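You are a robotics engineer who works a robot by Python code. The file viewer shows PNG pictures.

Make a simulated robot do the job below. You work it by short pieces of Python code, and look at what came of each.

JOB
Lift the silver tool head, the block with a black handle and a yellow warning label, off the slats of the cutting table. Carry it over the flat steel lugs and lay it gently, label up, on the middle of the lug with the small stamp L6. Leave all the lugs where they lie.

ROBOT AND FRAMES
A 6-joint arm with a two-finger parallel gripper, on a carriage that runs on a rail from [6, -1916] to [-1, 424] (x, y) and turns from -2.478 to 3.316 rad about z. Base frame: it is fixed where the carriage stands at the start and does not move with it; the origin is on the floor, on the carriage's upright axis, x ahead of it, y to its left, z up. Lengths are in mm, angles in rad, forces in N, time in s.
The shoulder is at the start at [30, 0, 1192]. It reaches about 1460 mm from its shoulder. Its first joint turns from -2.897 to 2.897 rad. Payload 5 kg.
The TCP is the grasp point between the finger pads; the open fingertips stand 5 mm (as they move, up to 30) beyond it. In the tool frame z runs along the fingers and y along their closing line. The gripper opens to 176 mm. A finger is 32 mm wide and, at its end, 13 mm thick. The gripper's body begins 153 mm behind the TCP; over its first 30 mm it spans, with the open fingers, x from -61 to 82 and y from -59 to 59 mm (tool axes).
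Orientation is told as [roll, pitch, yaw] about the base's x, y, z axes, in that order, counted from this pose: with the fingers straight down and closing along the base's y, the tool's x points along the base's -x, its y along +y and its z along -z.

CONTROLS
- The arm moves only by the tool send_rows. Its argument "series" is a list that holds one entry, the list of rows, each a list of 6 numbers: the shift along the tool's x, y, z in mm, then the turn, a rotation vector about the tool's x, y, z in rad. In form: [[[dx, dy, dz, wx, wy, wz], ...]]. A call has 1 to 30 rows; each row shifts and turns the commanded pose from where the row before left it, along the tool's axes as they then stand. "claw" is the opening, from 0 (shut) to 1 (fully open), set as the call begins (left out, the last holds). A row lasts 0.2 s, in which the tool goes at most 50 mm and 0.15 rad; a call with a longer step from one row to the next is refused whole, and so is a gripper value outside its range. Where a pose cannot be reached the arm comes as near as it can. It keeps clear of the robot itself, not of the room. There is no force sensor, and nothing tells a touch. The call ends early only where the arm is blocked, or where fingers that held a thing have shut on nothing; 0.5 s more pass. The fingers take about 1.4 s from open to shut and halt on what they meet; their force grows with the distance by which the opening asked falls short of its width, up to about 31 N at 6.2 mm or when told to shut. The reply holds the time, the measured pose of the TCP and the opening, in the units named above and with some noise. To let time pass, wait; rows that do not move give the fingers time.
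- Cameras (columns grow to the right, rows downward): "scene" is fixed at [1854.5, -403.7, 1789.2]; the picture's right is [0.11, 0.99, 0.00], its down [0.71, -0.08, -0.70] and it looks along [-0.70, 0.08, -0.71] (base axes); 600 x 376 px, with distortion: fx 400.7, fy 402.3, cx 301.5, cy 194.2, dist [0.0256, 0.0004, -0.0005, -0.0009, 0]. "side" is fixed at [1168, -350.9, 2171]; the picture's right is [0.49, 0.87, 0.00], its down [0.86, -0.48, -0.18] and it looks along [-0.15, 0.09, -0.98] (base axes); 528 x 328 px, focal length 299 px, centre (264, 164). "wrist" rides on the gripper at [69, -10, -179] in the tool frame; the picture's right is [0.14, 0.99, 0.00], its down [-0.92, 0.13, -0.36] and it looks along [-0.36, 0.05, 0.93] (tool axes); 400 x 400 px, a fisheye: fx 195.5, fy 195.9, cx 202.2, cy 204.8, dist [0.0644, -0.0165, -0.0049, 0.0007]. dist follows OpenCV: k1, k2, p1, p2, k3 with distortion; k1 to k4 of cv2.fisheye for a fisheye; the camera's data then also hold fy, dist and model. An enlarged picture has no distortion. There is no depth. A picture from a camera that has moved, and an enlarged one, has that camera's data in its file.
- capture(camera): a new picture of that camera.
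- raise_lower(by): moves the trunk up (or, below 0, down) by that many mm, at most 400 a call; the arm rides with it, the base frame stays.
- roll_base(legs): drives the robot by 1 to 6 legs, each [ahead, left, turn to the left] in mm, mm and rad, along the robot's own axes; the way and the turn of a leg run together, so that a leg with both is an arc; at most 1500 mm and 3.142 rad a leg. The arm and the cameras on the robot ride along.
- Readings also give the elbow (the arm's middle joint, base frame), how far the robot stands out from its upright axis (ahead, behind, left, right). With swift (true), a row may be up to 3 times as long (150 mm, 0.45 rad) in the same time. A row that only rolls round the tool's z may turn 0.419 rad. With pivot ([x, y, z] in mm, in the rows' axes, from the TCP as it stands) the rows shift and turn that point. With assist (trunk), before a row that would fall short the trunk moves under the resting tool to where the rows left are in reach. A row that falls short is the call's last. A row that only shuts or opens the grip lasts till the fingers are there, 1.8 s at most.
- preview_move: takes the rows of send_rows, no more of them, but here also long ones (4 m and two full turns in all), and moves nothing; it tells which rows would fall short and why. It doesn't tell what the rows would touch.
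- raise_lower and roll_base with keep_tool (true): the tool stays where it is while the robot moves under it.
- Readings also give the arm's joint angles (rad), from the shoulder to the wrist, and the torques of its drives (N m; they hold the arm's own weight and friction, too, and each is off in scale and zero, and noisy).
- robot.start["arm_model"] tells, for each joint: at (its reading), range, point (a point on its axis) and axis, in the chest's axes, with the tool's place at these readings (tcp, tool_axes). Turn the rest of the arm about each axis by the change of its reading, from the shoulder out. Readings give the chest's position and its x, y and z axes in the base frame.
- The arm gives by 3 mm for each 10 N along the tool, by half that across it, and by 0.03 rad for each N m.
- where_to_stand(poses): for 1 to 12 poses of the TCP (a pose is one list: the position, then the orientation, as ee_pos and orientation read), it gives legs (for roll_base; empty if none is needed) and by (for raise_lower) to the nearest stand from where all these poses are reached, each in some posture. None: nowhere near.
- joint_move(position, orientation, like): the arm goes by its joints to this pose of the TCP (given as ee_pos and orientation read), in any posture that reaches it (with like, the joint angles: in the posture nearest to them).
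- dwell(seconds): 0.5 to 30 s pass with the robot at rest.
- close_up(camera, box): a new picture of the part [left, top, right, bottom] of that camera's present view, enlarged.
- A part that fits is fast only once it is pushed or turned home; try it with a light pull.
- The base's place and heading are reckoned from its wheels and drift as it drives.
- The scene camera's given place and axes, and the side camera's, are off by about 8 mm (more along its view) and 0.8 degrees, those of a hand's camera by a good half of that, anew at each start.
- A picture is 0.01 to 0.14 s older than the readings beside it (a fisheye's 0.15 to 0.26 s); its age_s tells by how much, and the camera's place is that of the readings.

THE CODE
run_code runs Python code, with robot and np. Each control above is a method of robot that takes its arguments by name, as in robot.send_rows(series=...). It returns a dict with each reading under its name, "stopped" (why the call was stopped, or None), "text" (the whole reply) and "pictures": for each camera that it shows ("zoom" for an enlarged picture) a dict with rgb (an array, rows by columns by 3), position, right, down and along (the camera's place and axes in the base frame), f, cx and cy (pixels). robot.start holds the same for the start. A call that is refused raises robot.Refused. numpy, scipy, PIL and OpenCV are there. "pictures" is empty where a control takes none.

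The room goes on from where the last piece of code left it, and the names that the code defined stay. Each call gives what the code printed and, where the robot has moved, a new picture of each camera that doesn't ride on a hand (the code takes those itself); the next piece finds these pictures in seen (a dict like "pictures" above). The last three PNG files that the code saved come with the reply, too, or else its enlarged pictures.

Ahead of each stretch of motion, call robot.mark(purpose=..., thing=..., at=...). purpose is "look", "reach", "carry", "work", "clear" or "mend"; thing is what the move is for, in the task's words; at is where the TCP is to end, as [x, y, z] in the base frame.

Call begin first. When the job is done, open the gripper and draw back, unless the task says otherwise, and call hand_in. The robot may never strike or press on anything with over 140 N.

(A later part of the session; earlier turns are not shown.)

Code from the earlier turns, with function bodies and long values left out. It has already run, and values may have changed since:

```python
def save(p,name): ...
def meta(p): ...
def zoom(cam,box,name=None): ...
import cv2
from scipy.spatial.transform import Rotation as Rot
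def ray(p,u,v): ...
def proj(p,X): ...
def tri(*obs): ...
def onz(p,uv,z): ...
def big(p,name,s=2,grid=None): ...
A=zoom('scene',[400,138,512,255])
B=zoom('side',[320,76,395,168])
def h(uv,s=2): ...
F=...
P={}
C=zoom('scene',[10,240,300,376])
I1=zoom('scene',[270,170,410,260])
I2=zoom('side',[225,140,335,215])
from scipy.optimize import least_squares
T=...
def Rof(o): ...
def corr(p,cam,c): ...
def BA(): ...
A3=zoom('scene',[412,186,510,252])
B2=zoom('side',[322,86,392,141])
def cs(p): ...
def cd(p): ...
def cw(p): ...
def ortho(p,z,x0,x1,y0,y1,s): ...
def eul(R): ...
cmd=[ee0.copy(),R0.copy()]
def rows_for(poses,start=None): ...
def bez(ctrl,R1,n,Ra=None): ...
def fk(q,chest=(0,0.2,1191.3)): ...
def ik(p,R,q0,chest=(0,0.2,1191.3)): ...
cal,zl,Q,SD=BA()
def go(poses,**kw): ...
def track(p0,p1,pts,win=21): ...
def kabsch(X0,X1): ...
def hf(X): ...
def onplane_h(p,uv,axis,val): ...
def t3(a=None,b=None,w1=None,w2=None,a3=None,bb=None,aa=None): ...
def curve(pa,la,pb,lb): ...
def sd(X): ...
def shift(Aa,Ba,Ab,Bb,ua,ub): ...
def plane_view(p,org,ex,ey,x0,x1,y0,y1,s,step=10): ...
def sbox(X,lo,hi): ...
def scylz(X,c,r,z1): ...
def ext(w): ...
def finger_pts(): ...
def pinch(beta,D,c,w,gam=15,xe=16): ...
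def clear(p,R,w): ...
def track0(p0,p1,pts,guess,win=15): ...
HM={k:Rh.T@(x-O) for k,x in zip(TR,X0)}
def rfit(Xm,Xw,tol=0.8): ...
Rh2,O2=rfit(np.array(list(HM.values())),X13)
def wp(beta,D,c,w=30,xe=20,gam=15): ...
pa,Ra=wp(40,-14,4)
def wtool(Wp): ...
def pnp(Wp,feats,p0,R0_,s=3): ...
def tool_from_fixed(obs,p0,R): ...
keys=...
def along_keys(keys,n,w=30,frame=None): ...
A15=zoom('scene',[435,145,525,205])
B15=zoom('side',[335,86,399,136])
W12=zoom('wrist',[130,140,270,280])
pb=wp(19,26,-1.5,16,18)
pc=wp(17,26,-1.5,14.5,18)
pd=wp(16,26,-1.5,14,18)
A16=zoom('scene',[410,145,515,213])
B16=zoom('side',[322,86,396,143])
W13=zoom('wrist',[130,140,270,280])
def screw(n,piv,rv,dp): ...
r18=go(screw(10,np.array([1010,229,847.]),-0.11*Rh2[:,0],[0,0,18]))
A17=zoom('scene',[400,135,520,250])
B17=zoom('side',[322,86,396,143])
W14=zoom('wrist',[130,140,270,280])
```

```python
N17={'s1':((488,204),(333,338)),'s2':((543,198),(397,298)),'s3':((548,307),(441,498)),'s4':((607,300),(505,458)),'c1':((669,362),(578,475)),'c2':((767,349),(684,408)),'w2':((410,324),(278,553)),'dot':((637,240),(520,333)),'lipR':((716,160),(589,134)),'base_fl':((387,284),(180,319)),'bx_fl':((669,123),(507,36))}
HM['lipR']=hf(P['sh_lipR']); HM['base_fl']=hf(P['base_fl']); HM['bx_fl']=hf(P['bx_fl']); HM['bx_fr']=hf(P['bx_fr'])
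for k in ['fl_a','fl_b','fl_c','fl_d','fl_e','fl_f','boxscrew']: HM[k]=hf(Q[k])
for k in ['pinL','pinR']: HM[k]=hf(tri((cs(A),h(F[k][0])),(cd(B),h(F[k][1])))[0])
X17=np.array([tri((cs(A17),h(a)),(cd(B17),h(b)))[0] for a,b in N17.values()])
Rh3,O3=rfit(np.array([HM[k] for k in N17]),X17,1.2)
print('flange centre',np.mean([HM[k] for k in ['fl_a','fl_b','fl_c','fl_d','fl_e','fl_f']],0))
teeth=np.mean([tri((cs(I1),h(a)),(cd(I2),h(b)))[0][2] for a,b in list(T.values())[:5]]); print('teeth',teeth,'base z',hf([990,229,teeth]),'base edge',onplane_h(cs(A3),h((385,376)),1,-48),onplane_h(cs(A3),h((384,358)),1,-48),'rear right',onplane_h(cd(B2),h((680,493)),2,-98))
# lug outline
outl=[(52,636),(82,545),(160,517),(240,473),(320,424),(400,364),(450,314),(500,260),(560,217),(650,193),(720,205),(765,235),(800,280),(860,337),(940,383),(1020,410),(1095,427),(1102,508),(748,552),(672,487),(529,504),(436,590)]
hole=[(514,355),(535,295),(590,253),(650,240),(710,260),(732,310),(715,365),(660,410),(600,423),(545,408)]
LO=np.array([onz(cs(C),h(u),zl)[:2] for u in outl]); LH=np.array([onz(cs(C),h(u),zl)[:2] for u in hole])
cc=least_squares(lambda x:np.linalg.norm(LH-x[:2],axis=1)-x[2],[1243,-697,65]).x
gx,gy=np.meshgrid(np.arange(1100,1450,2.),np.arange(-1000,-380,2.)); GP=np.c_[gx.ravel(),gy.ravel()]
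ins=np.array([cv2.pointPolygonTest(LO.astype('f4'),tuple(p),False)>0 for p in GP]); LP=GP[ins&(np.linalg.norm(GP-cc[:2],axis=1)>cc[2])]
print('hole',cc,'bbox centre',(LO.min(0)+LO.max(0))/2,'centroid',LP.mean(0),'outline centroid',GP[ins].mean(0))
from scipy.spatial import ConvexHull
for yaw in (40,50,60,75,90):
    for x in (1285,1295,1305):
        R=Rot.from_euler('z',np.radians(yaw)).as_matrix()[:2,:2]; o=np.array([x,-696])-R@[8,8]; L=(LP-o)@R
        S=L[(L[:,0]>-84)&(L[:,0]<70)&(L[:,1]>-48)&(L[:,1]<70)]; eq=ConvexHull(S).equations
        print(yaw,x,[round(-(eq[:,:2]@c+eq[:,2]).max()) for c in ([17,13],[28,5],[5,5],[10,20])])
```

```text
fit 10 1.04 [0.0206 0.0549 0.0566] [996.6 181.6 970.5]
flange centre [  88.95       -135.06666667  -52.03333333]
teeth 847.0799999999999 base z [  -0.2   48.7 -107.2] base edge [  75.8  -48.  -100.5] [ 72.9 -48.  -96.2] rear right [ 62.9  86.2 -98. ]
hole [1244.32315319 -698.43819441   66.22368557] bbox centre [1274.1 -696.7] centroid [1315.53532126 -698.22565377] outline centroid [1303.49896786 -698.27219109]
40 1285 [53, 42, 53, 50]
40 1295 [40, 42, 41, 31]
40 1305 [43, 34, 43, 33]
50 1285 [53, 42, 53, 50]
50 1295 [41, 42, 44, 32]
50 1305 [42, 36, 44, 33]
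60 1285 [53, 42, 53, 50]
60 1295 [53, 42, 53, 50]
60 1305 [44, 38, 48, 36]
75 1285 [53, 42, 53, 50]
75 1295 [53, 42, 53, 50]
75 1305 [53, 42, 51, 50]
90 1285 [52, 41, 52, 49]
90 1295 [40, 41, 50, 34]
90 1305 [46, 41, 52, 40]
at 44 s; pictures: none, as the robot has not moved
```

```python
def hold(Oh,Rhh): return Rhh.T@(cmd[0]-Oh),Rhh.T@cmd[1]
ph,Rhh=hold(O3,Rh3)
Rt=Rot.from_euler('z',np.radians(56)).as_matrix(); Ot=np.array([1293,-697.5,zl+107])-Rt@[8,8,0]
print('final TCP',Ot+Rt@ph)
for by in (-420,-480,-540):
    for dz in (0,60): print(by,dz,ik(Ot+Rt@ph+[0,0,dz],Rt@Rhh,r18['joint angles'],(0,by,1192))[0].round(2))
Rl=Rot.from_euler('z',0.0566+0.10).as_matrix(); Ol=np.array([O3[0]+25,O3[1]-12,zl+107+60])
robot.mark(purpose='carry',thing='silver tool head',at=[float(v) for v in Ot+Rt@ph])
r19=go(bez([cmd[0],cmd[0]+[0,0,65],Ol+Rl@ph],Rl@Rhh,10))
W15=zoom('wrist',[130,140,270,280])
uw=[h(u,3) for u in [(945,152),(1153,37),(715,90),(630,715),(880,545),(1075,240)]]
sl=(track(W14,W15,uw)-uw); print(sl.round(1))
assert np.median(np.abs(sl))<2 and abs(r19['opening']-13.2)<1.5
r20=robot.roll_base(legs=[[2,-780,0]]); print(r20['text'])
W16=zoom('wrist',[130,140,270,280]); print((track(W14,W16,uw)-uw).round(1)); big(W16,'W1.png',2)
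```

```text
final TCP [1266.01933353 -668.60190124  991.46378422]
-420 0 [ 0.    1.28  0.    1.   -1.89  0.88  0.71]
-420 60 [ 0.    1.21  0.    1.02 -1.85  0.87  0.65]
-480 0 [-0.05  1.28  0.    0.99 -1.84  0.92  0.69]
-480 60 [-0.05  1.21  0.    1.01 -1.81  0.91  0.63]
-540 0 [-0.11  1.29  0.    0.97 -1.78  0.96  0.66]
-540 60 [-0.11  1.22  0.    0.99 -1.75  0.95  0.61]
time_s: 46.5
ee_pos: [1032.3, 216.9, 1051.7]
orientation: [-1.308, 0.022, -0.094]
opening: 13.2
joint angles: [-0.222, 1.262, 0.0, 0.855, -1.18, 1.688, 0.59]
joint torques: [0.06, -112.42, 2.67, -35.63, -11.64, 10.56, -2.67]
elbow: [647.2, 447.4, 1347.4]
joints allow a turn about the tool's z of: [2.269, -3.491]
trunk travel left (down, up): [-159.0, 191.0]
robot x, y, heading: [-2.7, 313.7, -0.008]
stands out: [1120.0, 247.0, 351.0, 2462.0]
chest position: [1.0, 314.6, 1192.1]
chest axes: [[0.9999, -0.0103, -0.0013], [0.0103, 0.9999, 0.0003], [0.0013, -0.0003, 1.0]]
stopped None cmd [1031.   218.2 1051.5] [-1.34   0.022 -0.098]
[[-0.4 -0.3]
 [-1.  -0.5]
 [-0.2  0.1]
 [-0.2 -0.4]
 [-1.  -0.7]
 [-1.  -0.4]]
time_s: 51.6
ee_pos: [1036.4, -550.2, 1048.3]
orientation: [-1.325, 0.037, -0.051]
opening: 12.6
joint angles: [-0.225, 1.264, 0.0, 0.873, -1.197, 1.686, 0.59]
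joint torques: [2.82, -125.31, 2.59, -32.54, -16.77, 9.57, 0.76]
elbow: [644.8, -328.7, 1344.8]
trunk travel left (down, up): [-159.0, 191.0]
robot x, y, heading: [2.1, -481.8, 0.024]
stands out: [1116.0, 247.0, 1140.0, 1665.0]
chest position: [3.1, -484.1, 1190.8]
chest axes: [[0.9998, 0.0212, -0.0017], [-0.0212, 0.9998, 0.0001], [0.0017, -0.0001, 1.0]]
[[-0.3  0.1]
 [-0.6  0. ]
 [-0.  -0.1]
 [-0.1 -0.3]
 [-0.3 -1.1]
 [-0.6 -0.3]]
at 52 s; pictures: scene, side, W1.png
```

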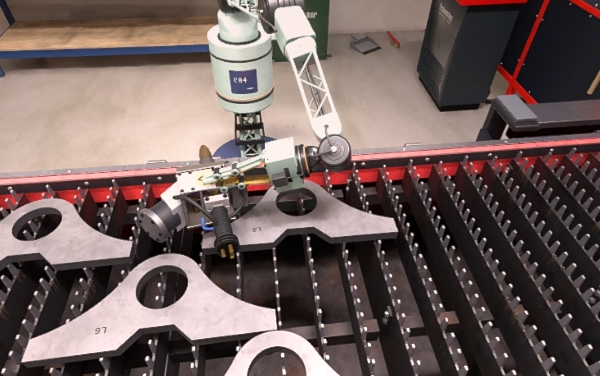

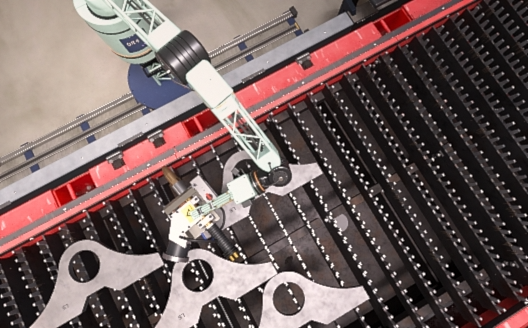

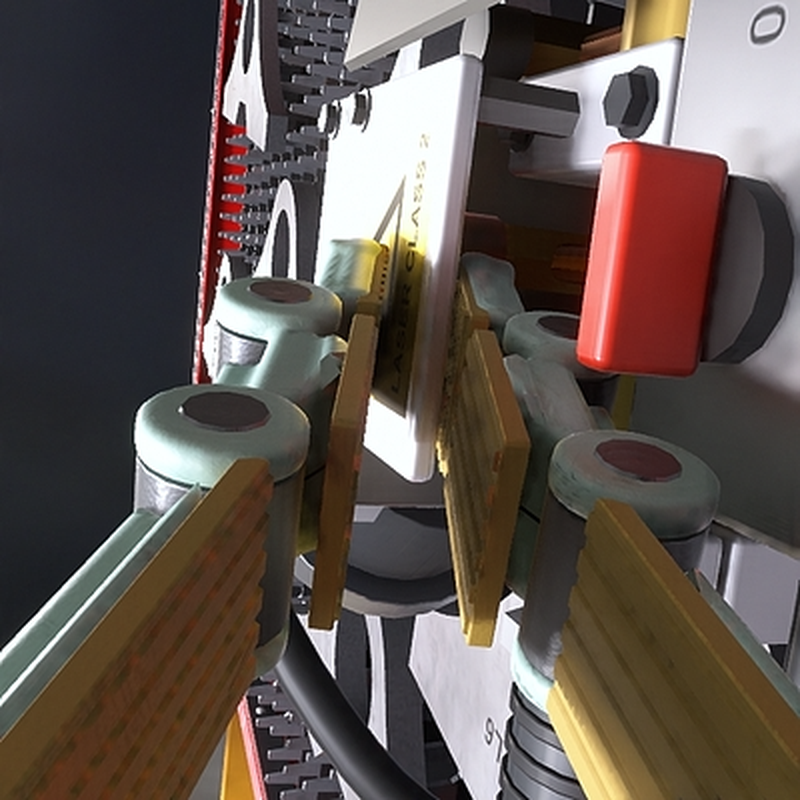

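```python
A18=zoom('scene',[125,140,265,262]); B18=zoom('side',[150,165,250,268])
big(A18,'A4.png');big(B18,'B4.png')
```

```text
at 52 s; pictures: A4.png, B4.png
```

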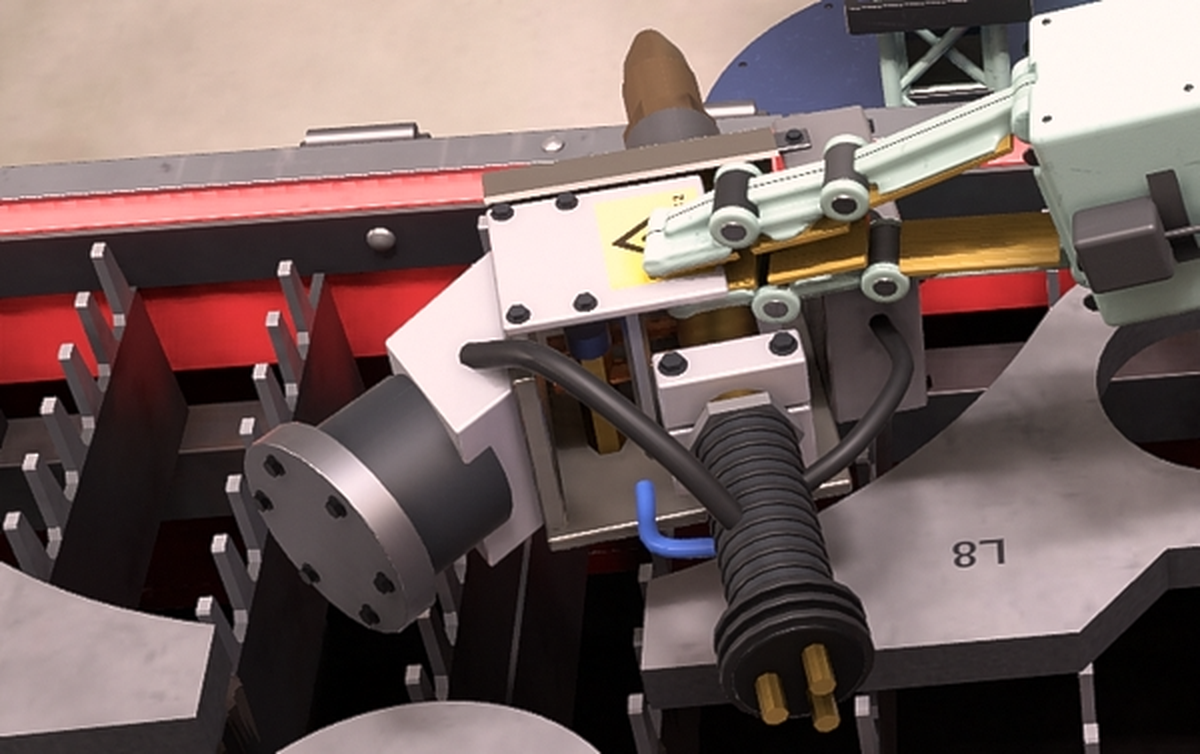

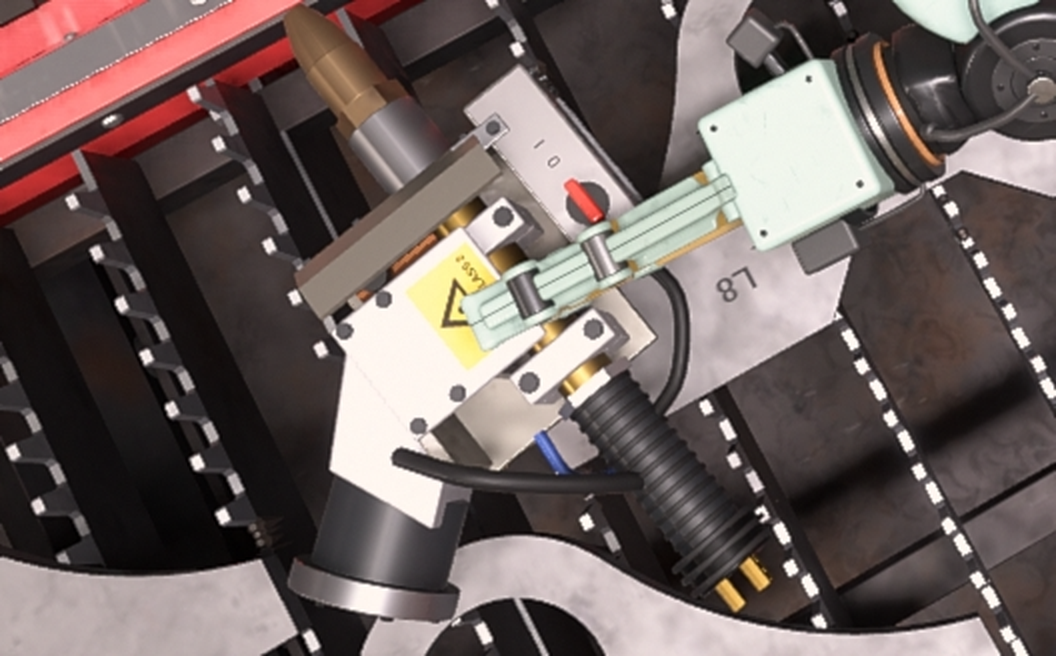

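```python
def headpose(obs,R0_,O0_):
    ob=[(c,k,uv) for c,d in obs for k,uv in d.items()]
    def f(x):
        R=Rot.from_rotvec(x[3:]).as_matrix()@R0_
        return np.concatenate([proj(c,O0_+x[:3]+R@HM[k])-h(uv) for c,k,uv in ob])
    so=least_squares(f,np.zeros(6),x_scale=[1,1,1,.01,.01,.01],loss='soft_l1')
    R=Rot.from_rotvec(so.x[3:]).as_matrix()@R0_; t=O0_+so.x[:3]
    print('head',t.round(1),Rot.from_matrix(R).as_euler('xyz').round(4),'rms',np.sqrt((so.fun**2).mean()).round(2),'max',np.abs(so.fun).max().round(1)); return R,t
a={'s1':(502,211),'s2':(567,200),'s3':(517,313),'s4':(584,301),'c1':(672,363),'c2':(783,342),'w2':(387,345),'boxscrew':(794,137),'fl_a':(272,466),'fl_b':(336,506),'fl_c':(263,501),'fl_d':(383,583),'fl_e':(368,614),'fl_f':(310,573),'pinL':(775,714),'pinR':(823,685)}
b={'s1':(344,331),'s2':(384,299),'s3':(418,426),'s4':(457,394),'c1':(529,383),'c2':(593,328),'c3':(503,216),'w2':(331,468),'boxscrew':(492,127),'bx_fl':(464,112),'bx_fr':(521,65)}
Rh4,O4=headpose([(cs(A18),a),(cd(B18),b)],Rl,Ol+[0,-780,0])
for nm,u,v in (('base rr top',(849,480),(654,338)),):
    X,e=tri((cs(A18),h(u)),(cd(B18),h(v))); print(nm,Rh4.T@(X-O4),e)
for u in ((550,541),(551,551)):
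    o,d=ray(cs(A18),*h(u)); o=Rh4.T@(o-O4); d=Rh4.T@d; print([(o+d*(xx-o[0])/d[0]).round(1) for xx in (68,70,72)])
print('TCP by camera',O4+Rh4@ph)
```

```text
head [1030.8 -598.6 1046.3] [-0.0351  0.0004  0.2043] rms 0.5 max 2.1
base rr top [ 74.52300532  85.05458253 -96.15494824] [0.5, 0.5]
[array([  68. ,  -47.9, -103.1]), array([  70. ,  -47.8, -101. ]), array([ 72. , -47.7, -98.8])]
[array([  68. ,  -48.5, -109.7]), array([  70. ,  -48.4, -107.5]), array([  72. ,  -48.3, -105.4])]
TCP by camera [1037.88004954 -549.50897093 1049.6784514 ]
at 52 s; pictures: none, as the robot has not moved
```

```python
cmd[0],cmd[1]=O4+Rh4@ph,Rof(r20['orientation'])
ph,Rhh=hold(O4,Rh4)
pe=Ot+Rt@ph+[0,0,14]
r21=go(bez([cmd[0],np.r_[(cmd[0][:2]+3*pe[:2])/4,cmd[0][2]],np.r_[pe[:2],cmd[0][2]],pe],Rt@Rhh,18))
A19=zoom('scene',[60,195,235,330]); B19=zoom('side',[135,235,265,328])
big(A19,'A4.png');big(B19,'B4.png')
W17=zoom('wrist',[130,140,270,280]); print((track(W14,W17,uw)-uw).round(1))
```

```text
time_s: 55.6
ee_pos: [1264.6, -667.1, 1006.5]
orientation: [-1.281, 0.044, 0.733]
opening: 12.9
joint angles: [-0.033, 1.236, 0.0, 1.014, -1.765, 0.878, 0.602]
joint torques: [3.82, -123.95, 2.55, -44.37, -4.67, 8.93, -4.0]
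elbow: [658.7, -445.8, 1363.6]
joints allow a turn about the tool's z of: [2.269, -3.491]
trunk travel left (down, up): [-159.0, 191.0]
robot x, y, heading: [2.1, -481.8, 0.024]
stands out: [1292.0, 247.0, 1140.0, 1665.0]
chest position: [3.0, -484.1, 1191.0]
chest axes: [[0.9998, 0.0214, -0.0017], [-0.0214, 0.9998, 0.0002], [0.0017, -0.0001, 1.0]]
stopped None cmd [1266.  -668.6 1005.5] [-1.291  0.045  0.724]
[[-1.2 -0.1]
 [-1.7 -1. ]
 [-0.7 -0.1]
 [-0.3 -1. ]
 [-0.8 -1.6]
 [-1.3 -1.7]]
at 56 s; pictures: scene, side, A4.png, B4.png
```

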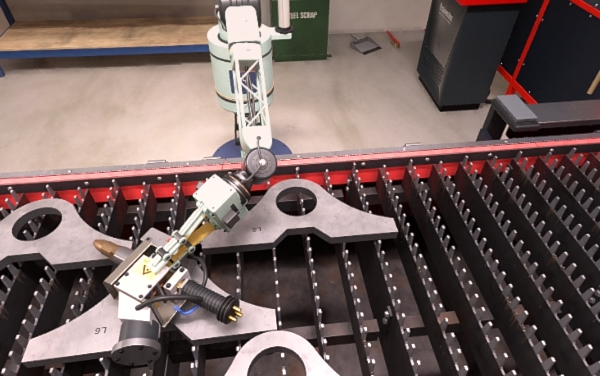

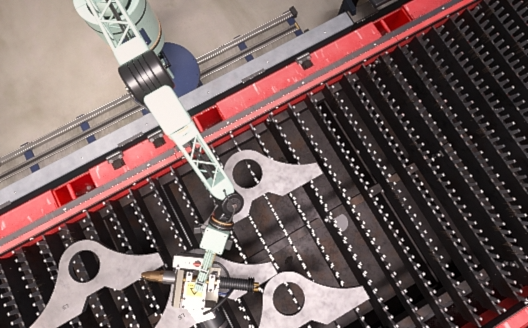

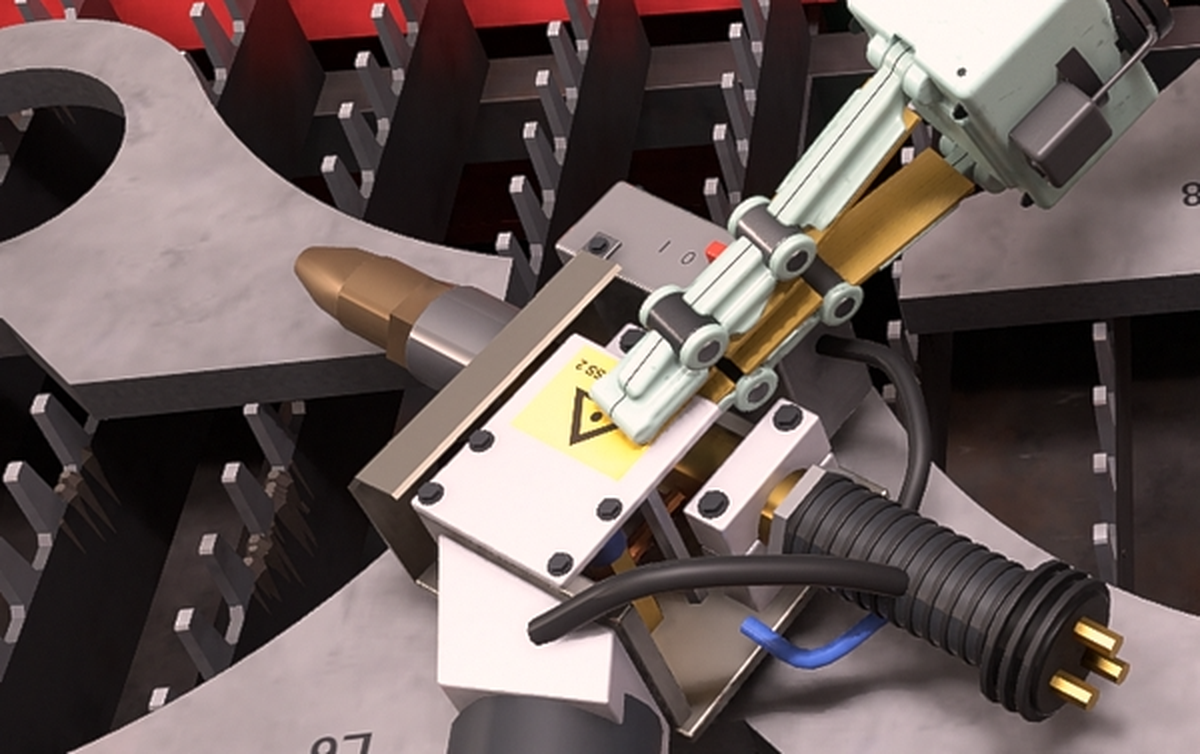

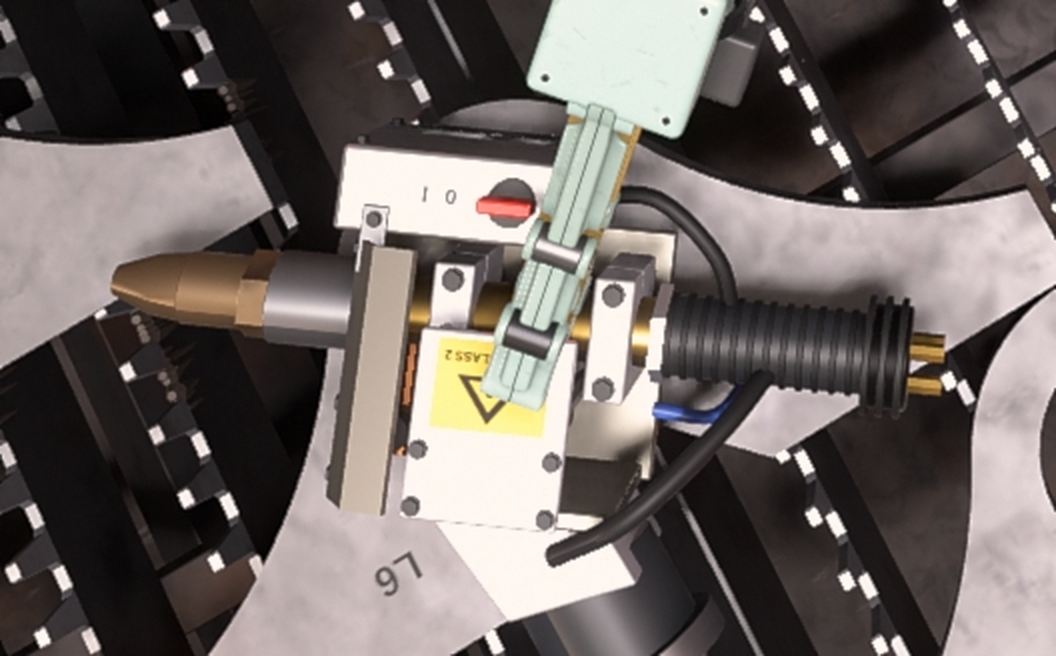

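```python
a19={'s1':(429,492),'s2':(481,439),'s3':(559,564),'s4':(609,509),'c1':(712,503),'c2':(787,416),'w2':(438,683),'boxscrew':(598,243),'dot':(597,417),'pinL':(1090,699),'pinR':(1113,644),'bx_fl':(555,243),'bx_fr':(617,180)}
b19={'s1':(410,506),'s2':(417,449),'s3':(544,520),'s4':(551,462),'c1':(602,389),'c2':(613,295),'c3':(452,279),'w2':(508,620),'boxscrew':(374,218),'bx_fl':(335,226),'bx_fr':(347,145)}
Rh5,O5=headpose([(cs(A19),a19),(cd(B19),b19)],Rt,Ot+[0,0,14]); print(Ot,zl)
for c in ([-84,-48,-107],[70,-48,-107],[70,85,-107],[-84,85,-107]): print((O5+Rh5@c-[0,0,zl]).round(1))
print('TCP cam',O5+Rh5@ph)
print('lug check',tri((cs(A19),h((510,260))),(cd(B19),h((236,125)))))
print('free->loaded rot', Rot.from_matrix(Rof(r19['orientation'])@Rof([-1.34,0.022,-0.098]).T).as_rotvec()@Rl)
```

```text
head [1294.8 -708.7  999.9] [0.036  0.0127 0.9775] rms 0.58 max 1.9
[1295.15875735 -708.60584381  986.45672843] 879.4567284312316
[1283.6 -804.1   12.9]
[1369.7 -676.5   10.9]
[1259.6 -602.1   15.7]
[1173.5 -729.8   17.7]
TCP cam [1265.87885384 -668.71918143 1006.36571739]
lug check (array([1085.1, -802.7,  878.1]), [1.7, 1.7])
free->loaded rot [ 0.03097702 -0.00799558  0.00329572]
at 56 s; pictures: none, as the robot has not moved
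```

```python
cmd[0]=O5+Rh5@ph
Rcorr=Rt@Rot.from_euler('xyz',[-0.03,-0.011,0]).as_matrix()@Rt.T
pt=np.r_[O5[:2],zl+107]+Rcorr@Rh5@ph; Rtd=Rcorr@cmd[1]
Run=Rt@Rot.from_euler('xyz',[0.025,-0.005,0]).as_matrix()@Rt.T@Rtd
r22=go(bez([cmd[0],pt],Rtd,9)+bez([pt,pt+[0,0,-3.5]],Run,4,Ra=Rtd))
A20=zoom('scene',[60,195,235,330]); B20=zoom('side',[135,235,265,328]); W18=zoom('wrist',[130,140,270,280])
def retrack(p0,p1,d,cam,Ra_,Oa,Rb,Ob,win=15):
    u=[h(v) for v in d.values()]; g=[np.array(h(v))+proj(cam(p1),Ob+Rb@HM[k])-proj(cam(p0),Oa+Ra_@HM[k]) for k,v in d.items()]
    return {k:tuple((v+.5)*2-.5) for k,v in zip(d,track0(p0,p1,u,g,win))}
a20=retrack(A19,A20,a19,cs,Rh5,O5,Rt,Ot); b20=retrack(B19,B20,b19,cd,Rh5,O5,Rt,Ot)
Rh6,O6=headpose([(cs(A20),a20),(cd(B20),b20)],Rt,Ot)
big(A20,'A4.png');big(B20,'B4.png');big(W18,'W1.png',3)
```

```text
time_s: 58.5
ee_pos: [1263.3, -665.9, 987.1]
orientation: [-1.29, 0.056, 0.73]
opening: 12.9
joint angles: [-0.035, 1.26, 0.0, 1.007, -1.785, 0.892, 0.62]
joint torques: [4.38, -116.09, 3.2, -36.8, -7.37, 7.59, -0.06]
elbow: [661.7, -449.1, 1345.4]
joints allow a turn about the tool's z of: [2.269, -3.665]
trunk travel left (down, up): [-159.0, 191.0]
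robot x, y, heading: [2.1, -481.8, 0.024]
stands out: [1291.0, 247.0, 1140.0, 1665.0]
chest position: [2.7, -484.0, 1191.0]
chest axes: [[0.9998, 0.0214, -0.0014], [-0.0214, 0.9998, 0.0001], [0.0014, 0.0, 1.0]]
stopped None cmd [1265.7 -668.7  988.2] [-1.292  0.029  0.723]
head [1295.2 -708.   984.4] [0.0087 0.0257 0.9886] rms 0.64 max 2.0
at 58 s; pictures: scene, side, A4.png, B4.png, W1.png
```

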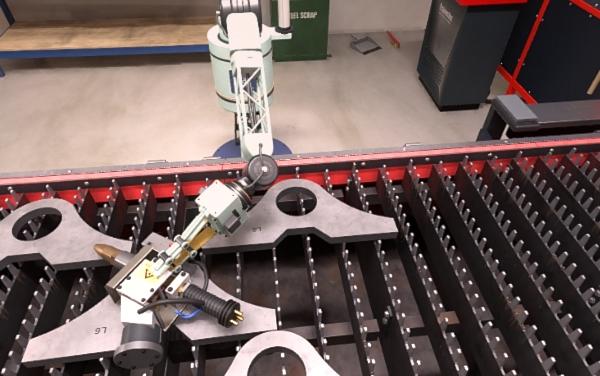

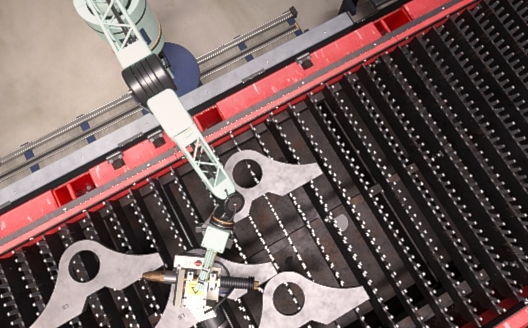

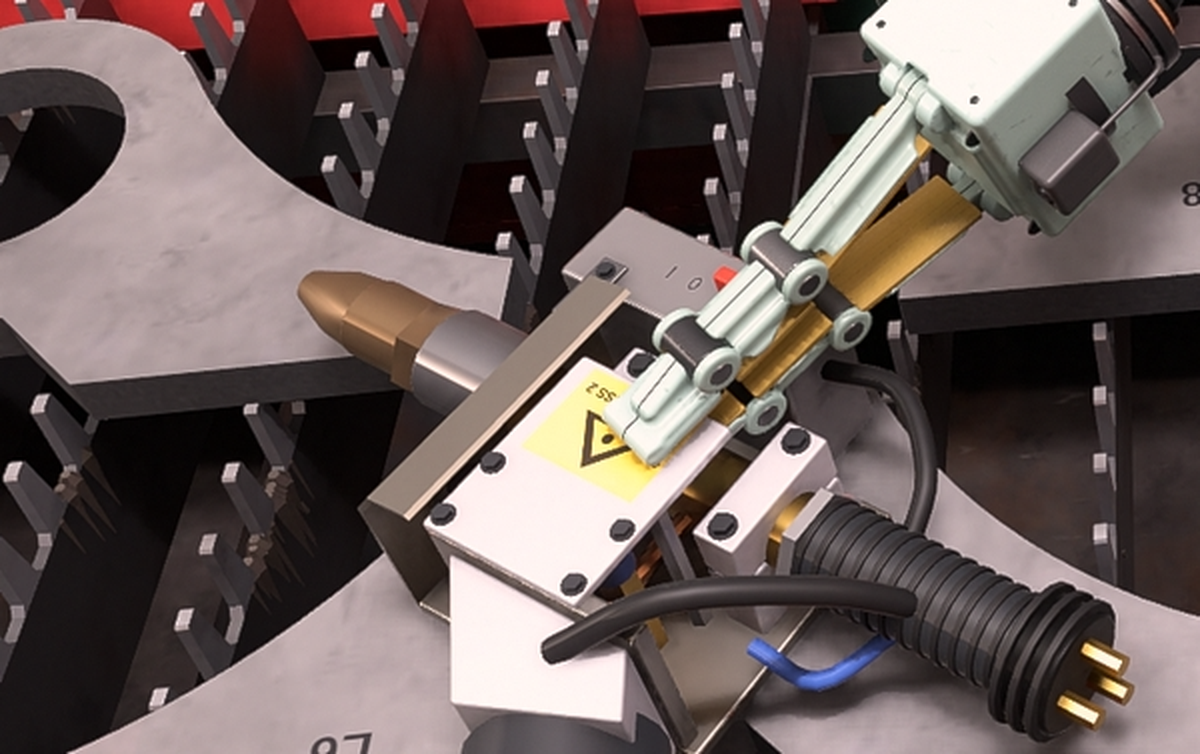

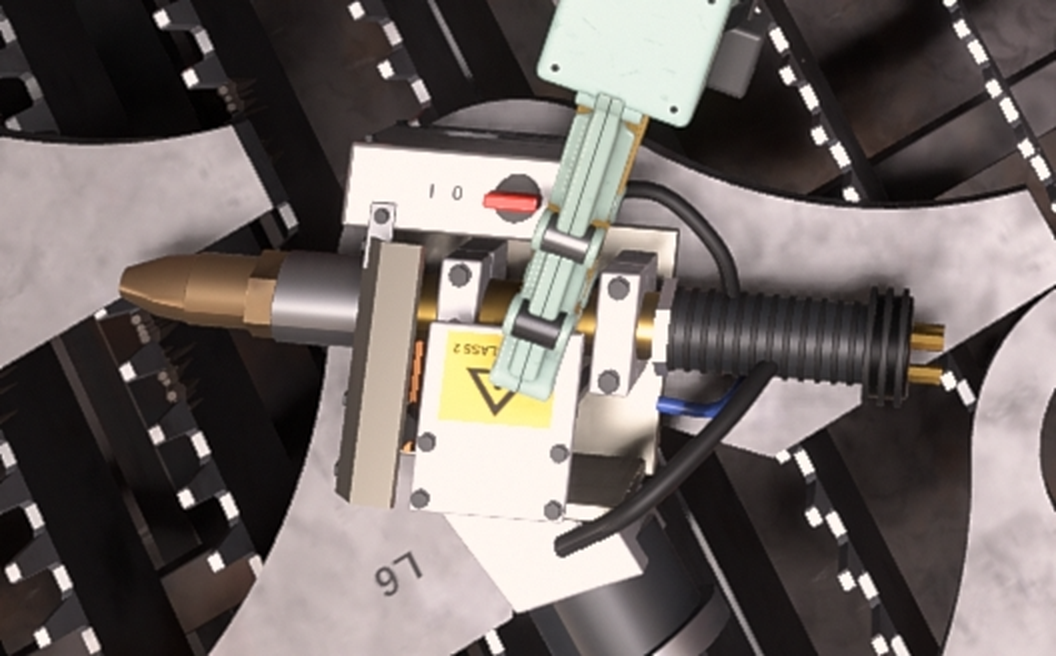

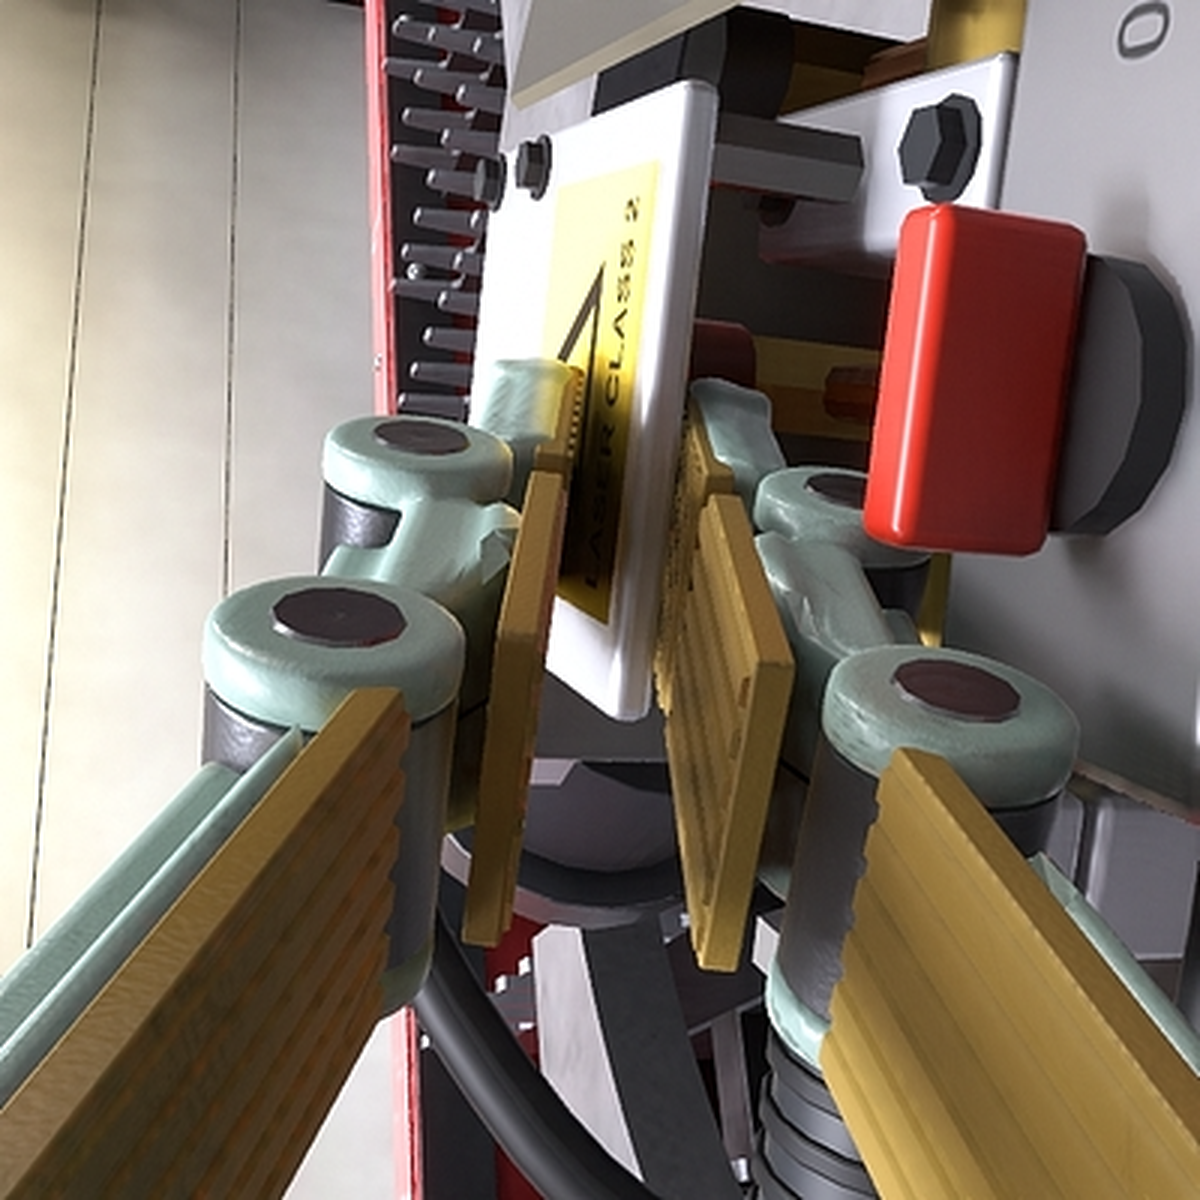

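```python
r23=go(bez([cmd[0],cmd[0]+[0,0,-3.5]],cmd[1],4))
A21=zoom('scene',[60,195,235,330]); B21=zoom('side',[135,235,265,328]); W19=zoom('wrist',[130,140,270,280])
a21=retrack(A19,A21,a19,cs,Rh5,O5,Rh6,O6); b21=retrack(B19,B21,b19,cd,Rh5,O5,Rh6,O6)
Rh7,O7=headpose([(cs(A21),a21),(cd(B21),b21)],Rt,Ot)
for r in (r21,r22,r23):
    a,b=fk(np.array(r['joint angles']),r['chest position']); print(a.round(1),eul(b).round(4))
Z=zoom('scene',[95,275,205,370]); big(Z,'Z1.png')
```

```text
time_s: 59.3
ee_pos: [1263.8, -665.9, 987.0]
orientation: [-1.288, 0.052, 0.728]
opening: 13.4
joint angles: [-0.035, 1.262, 0.0, 0.998, -1.775, 0.89, 0.613]
joint torques: [3.63, -104.1, 2.73, -30.16, -5.63, 5.15, -0.43]
elbow: [663.7, -449.1, 1348.8]
joints allow a turn about the tool's z of: [2.269, -3.665]
trunk travel left (down, up): [-159.0, 191.0]
robot x, y, heading: [2.1, -481.8, 0.024]
stands out: [1291.0, 247.0, 1140.0, 1665.0]
chest position: [2.8, -483.5, 1192.0]
chest axes: [[0.9998, 0.0213, -0.0009], [-0.0213, 0.9998, 0.0001], [0.0009, -0.0001, 1.0]]
stopped None cmd [1265.7 -668.7  984.7] [-1.292  0.029  0.723]
head [1295.4 -708.1  984.4] [0.0079 0.0257 0.9835] rms 0.66 max 2.2
[1259.8 -695.1 1006.2] [-1.2807  0.0451  0.7101]
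[1258.6 -694.4  987.7] [-1.2909  0.054   0.7086]
[1260.2 -694.   989.2] [-1.2879  0.05    0.7058]
at 59 s; pictures: scene, side, Z1.png
```

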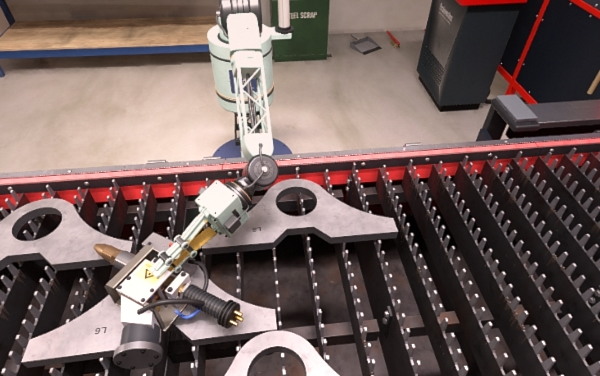

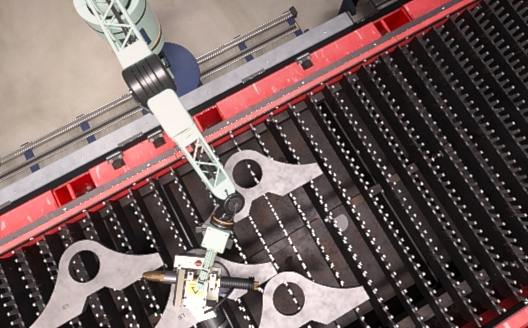

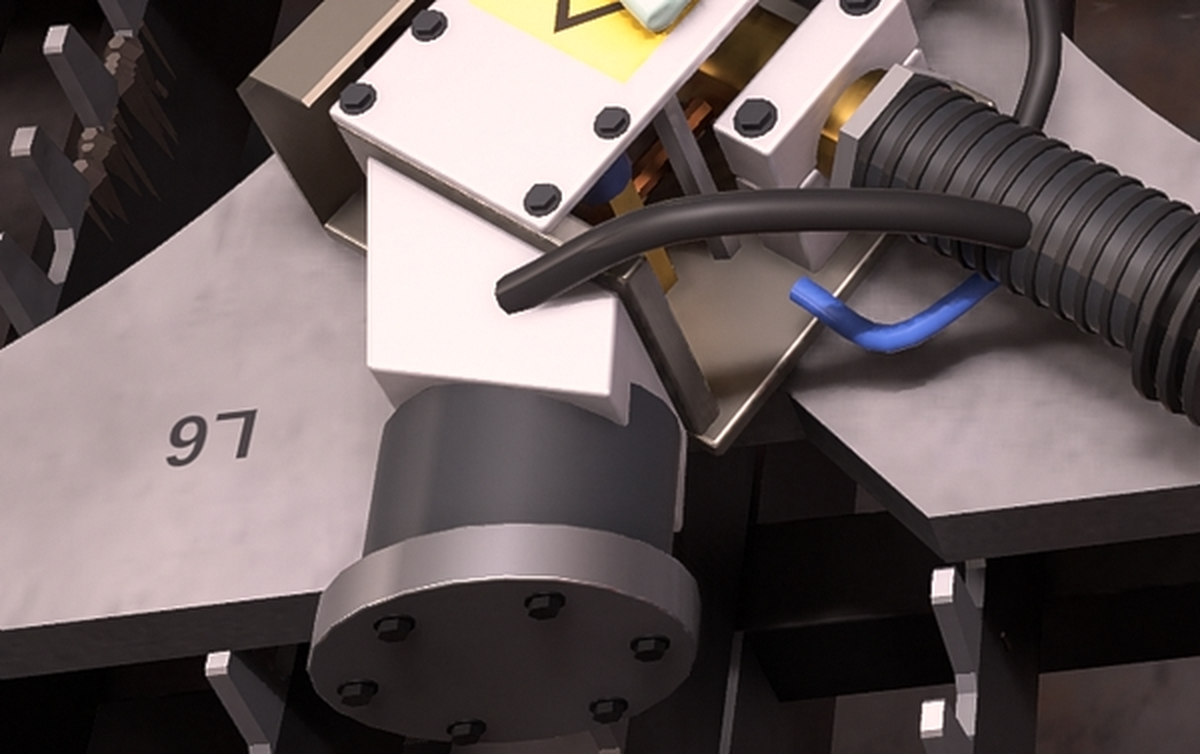

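```python
def params(p,R,w):
    y=R[:,1]; z=R[:,2]; beta=np.degrees(np.arctan2(y[1],-y[2])); tip=p+R@[0,w/2,ext(w)]
    s=np.linalg.solve(np.c_[[1,0,0],y,z],tip-[0,47.5,-5])
    return dict(beta=round(beta,1),gam=round(np.degrees(np.arcsin(-z[0])),1),roll=round(np.degrees(y[0]),1),xe=round(s[0],1),c=round(s[1],1),D=round(s[2],1))
Re23=Rof(r23['orientation']); w=13.4; ex=ext(w)
obs=[(cs(A20),[-16,w/2+18.3,ex-44.5],(767,413)),(cs(A20),[-16,-w/2-18.3,ex-44.5],(720,373)),(cs(A20),[-16,w/2+19.5,ex-94.3],(852,330)),(cs(A20),[-16,-w/2-19.5,ex-94.3],(808,286)),
(cd(B20),[0,-w/2-18.3,ex-44.5],(538,329)),(cd(B20),[0,-w/2-19.5,ex-94.3],(566,244))]
p0=O7+Rh7@ph; dx=tool_from_fixed(obs,p0,Re23); pnow=p0+Re23@dx; print(p0,pnow)
print('fixed',params(Rh7.T@(pnow-O7),Rh7.T@Re23,w))
print('wrist now',params(*pnp(W18,{'s2':(527,165),'s1':(486,183),'c3':(930,147),'sw2':(882,520)},Rh7.T@(pnow-O7),Rh7.T@Re23),12.9))
print('wrist at pick',params(*pnp(W13,{'s2':(531,164),'s1':(485,180),'c3':(944,154),'sw2':(893,533)},*pinch(16.5,26,0,14,15,18)),13.9))
```

```text
res [-0.3  0.9 -1.  -0.4 -0.1  0.7 -1.1 -1.2  1.  -0.7  1.5 -0.8]
[1266.16167278 -668.15562434  989.332018  ] [1266.13277371 -665.56268853  989.87307819]
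fixed {'beta': np.float64(16.0), 'gam': np.float64(14.4), 'roll': np.float64(2.7), 'xe': np.float64(18.6), 'c': np.float64(-3.3), 'D': np.float64(24.2)}
pnp res [ 1.2  0.6 -0.3 -0.2 -0.4 -0.9 -0.2  0.5 -1.2  0.4 -0.7]
wrist now {'beta': np.float64(16.8), 'gam': np.float64(14.6), 'roll': np.float64(2.5), 'xe': np.float64(17.7), 'c': np.float64(-0.8), 'D': np.float64(19.8)}
pnp res [ 0.5  0.2 -0.1  0.   0.4 -0.4 -0.5  0.2 -1.5  0.3  0.1]
wrist at pick {'beta': np.float64(17.3), 'gam': np.float64(15.2), 'roll': np.float64(0.3), 'xe': np.float64(18.4), 'c': np.float64(0.7), 'D': np.float64(25.2)}
at 59 s; pictures: none, as the robot has not moved
```

```python
pr,Rr=pinch(16,24,-2,13.4,14.5,18)
cmd[0]=O7+Rh7@pr; base_off=np.array(r23['ee_pos'])-(O7+Rh7@pinch(16,24,0,13.4,14.5,18)[0])
cmd[1]=Rt@Rot.from_euler('xyz',[-0.02,0,0]).as_matrix()@Rt.T@cmd[1]
def wq(beta,D,c,xe=18,w=28):
    p,R=pinch(beta,D,c,w,15,xe); return O7+Rh7@p,Rh7@R
pend=wq(42,-110,-20,20)[0]
robot.mark(purpose='clear',thing='silver tool head',at=[float(v) for v in pend])
r24=go([wq(15.5,24,3.8),wq(17,24,1.5),wq(20,23.5,1.2),wq(24,22.5,1.6),wq(28,20.5,2.2),wq(31,18,2.8),wq(33,16,3,18.5)],claw=29/176)
A22=zoom('scene',[60,195,235,330]); B22=zoom('side',[135,235,265,328]); W20=zoom('wrist',[130,140,270,280])
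a22=retrack(A19,A22,a19,cs,Rh5,O5,Rh6,O6); b22=retrack(B19,B22,b19,cd,Rh5,O5,Rh6,O6)
Rh8,O8=headpose([(cs(A22),a22),(cd(B22),b22)],Rt,Ot)
print(params(Rh8.T@(np.array(r24['ee_pos'])-base_off-O8),Rh8.T@Rof(r24['orientation']),r24['opening']))
big(A22,'A4.png');big(B22,'B4.png');big(W20,'W1.png',3)
```

```text
time_s: 61.1
ee_pos: [1260.9, -661.4, 992.4]
orientation: [-0.987, 0.164, 0.763]
opening: 29.4
joint angles: [-0.019, 1.234, 0.0, 0.853, -1.244, 0.81, -0.002]
joint torques: [-0.88, -82.4, 2.43, -21.91, -1.91, -0.47, -1.14]
elbow: [659.7, -458.6, 1363.1]
joints allow a turn about the tool's z of: [2.967, -2.967]
trunk travel left (down, up): [-159.0, 191.0]
robot x, y, heading: [2.1, -481.8, 0.024]
stands out: [1294.0, 247.0, 1140.0, 1665.0]
chest position: [1.6, -482.7, 1191.3]
chest axes: [[0.9998, 0.0213, 0.0002], [-0.0213, 0.9998, 0.0], [-0.0002, 0.0, 1.0]]
stopped None cmd [1264.4 -660.8  995.4] [-1.008  0.168  0.763]
head [1295.3 -708.1  984.4] [0.0085 0.0254 0.9834] rms 0.65 max 2.3
{'beta': np.float64(34.1), 'gam': np.float64(14.9), 'roll': np.float64(0.5), 'xe': np.float64(17.8), 'c': np.float64(7.8), 'D': np.float64(16.2)}
at 61 s; pictures: scene, side, A4.png, B4.png, W1.png
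```

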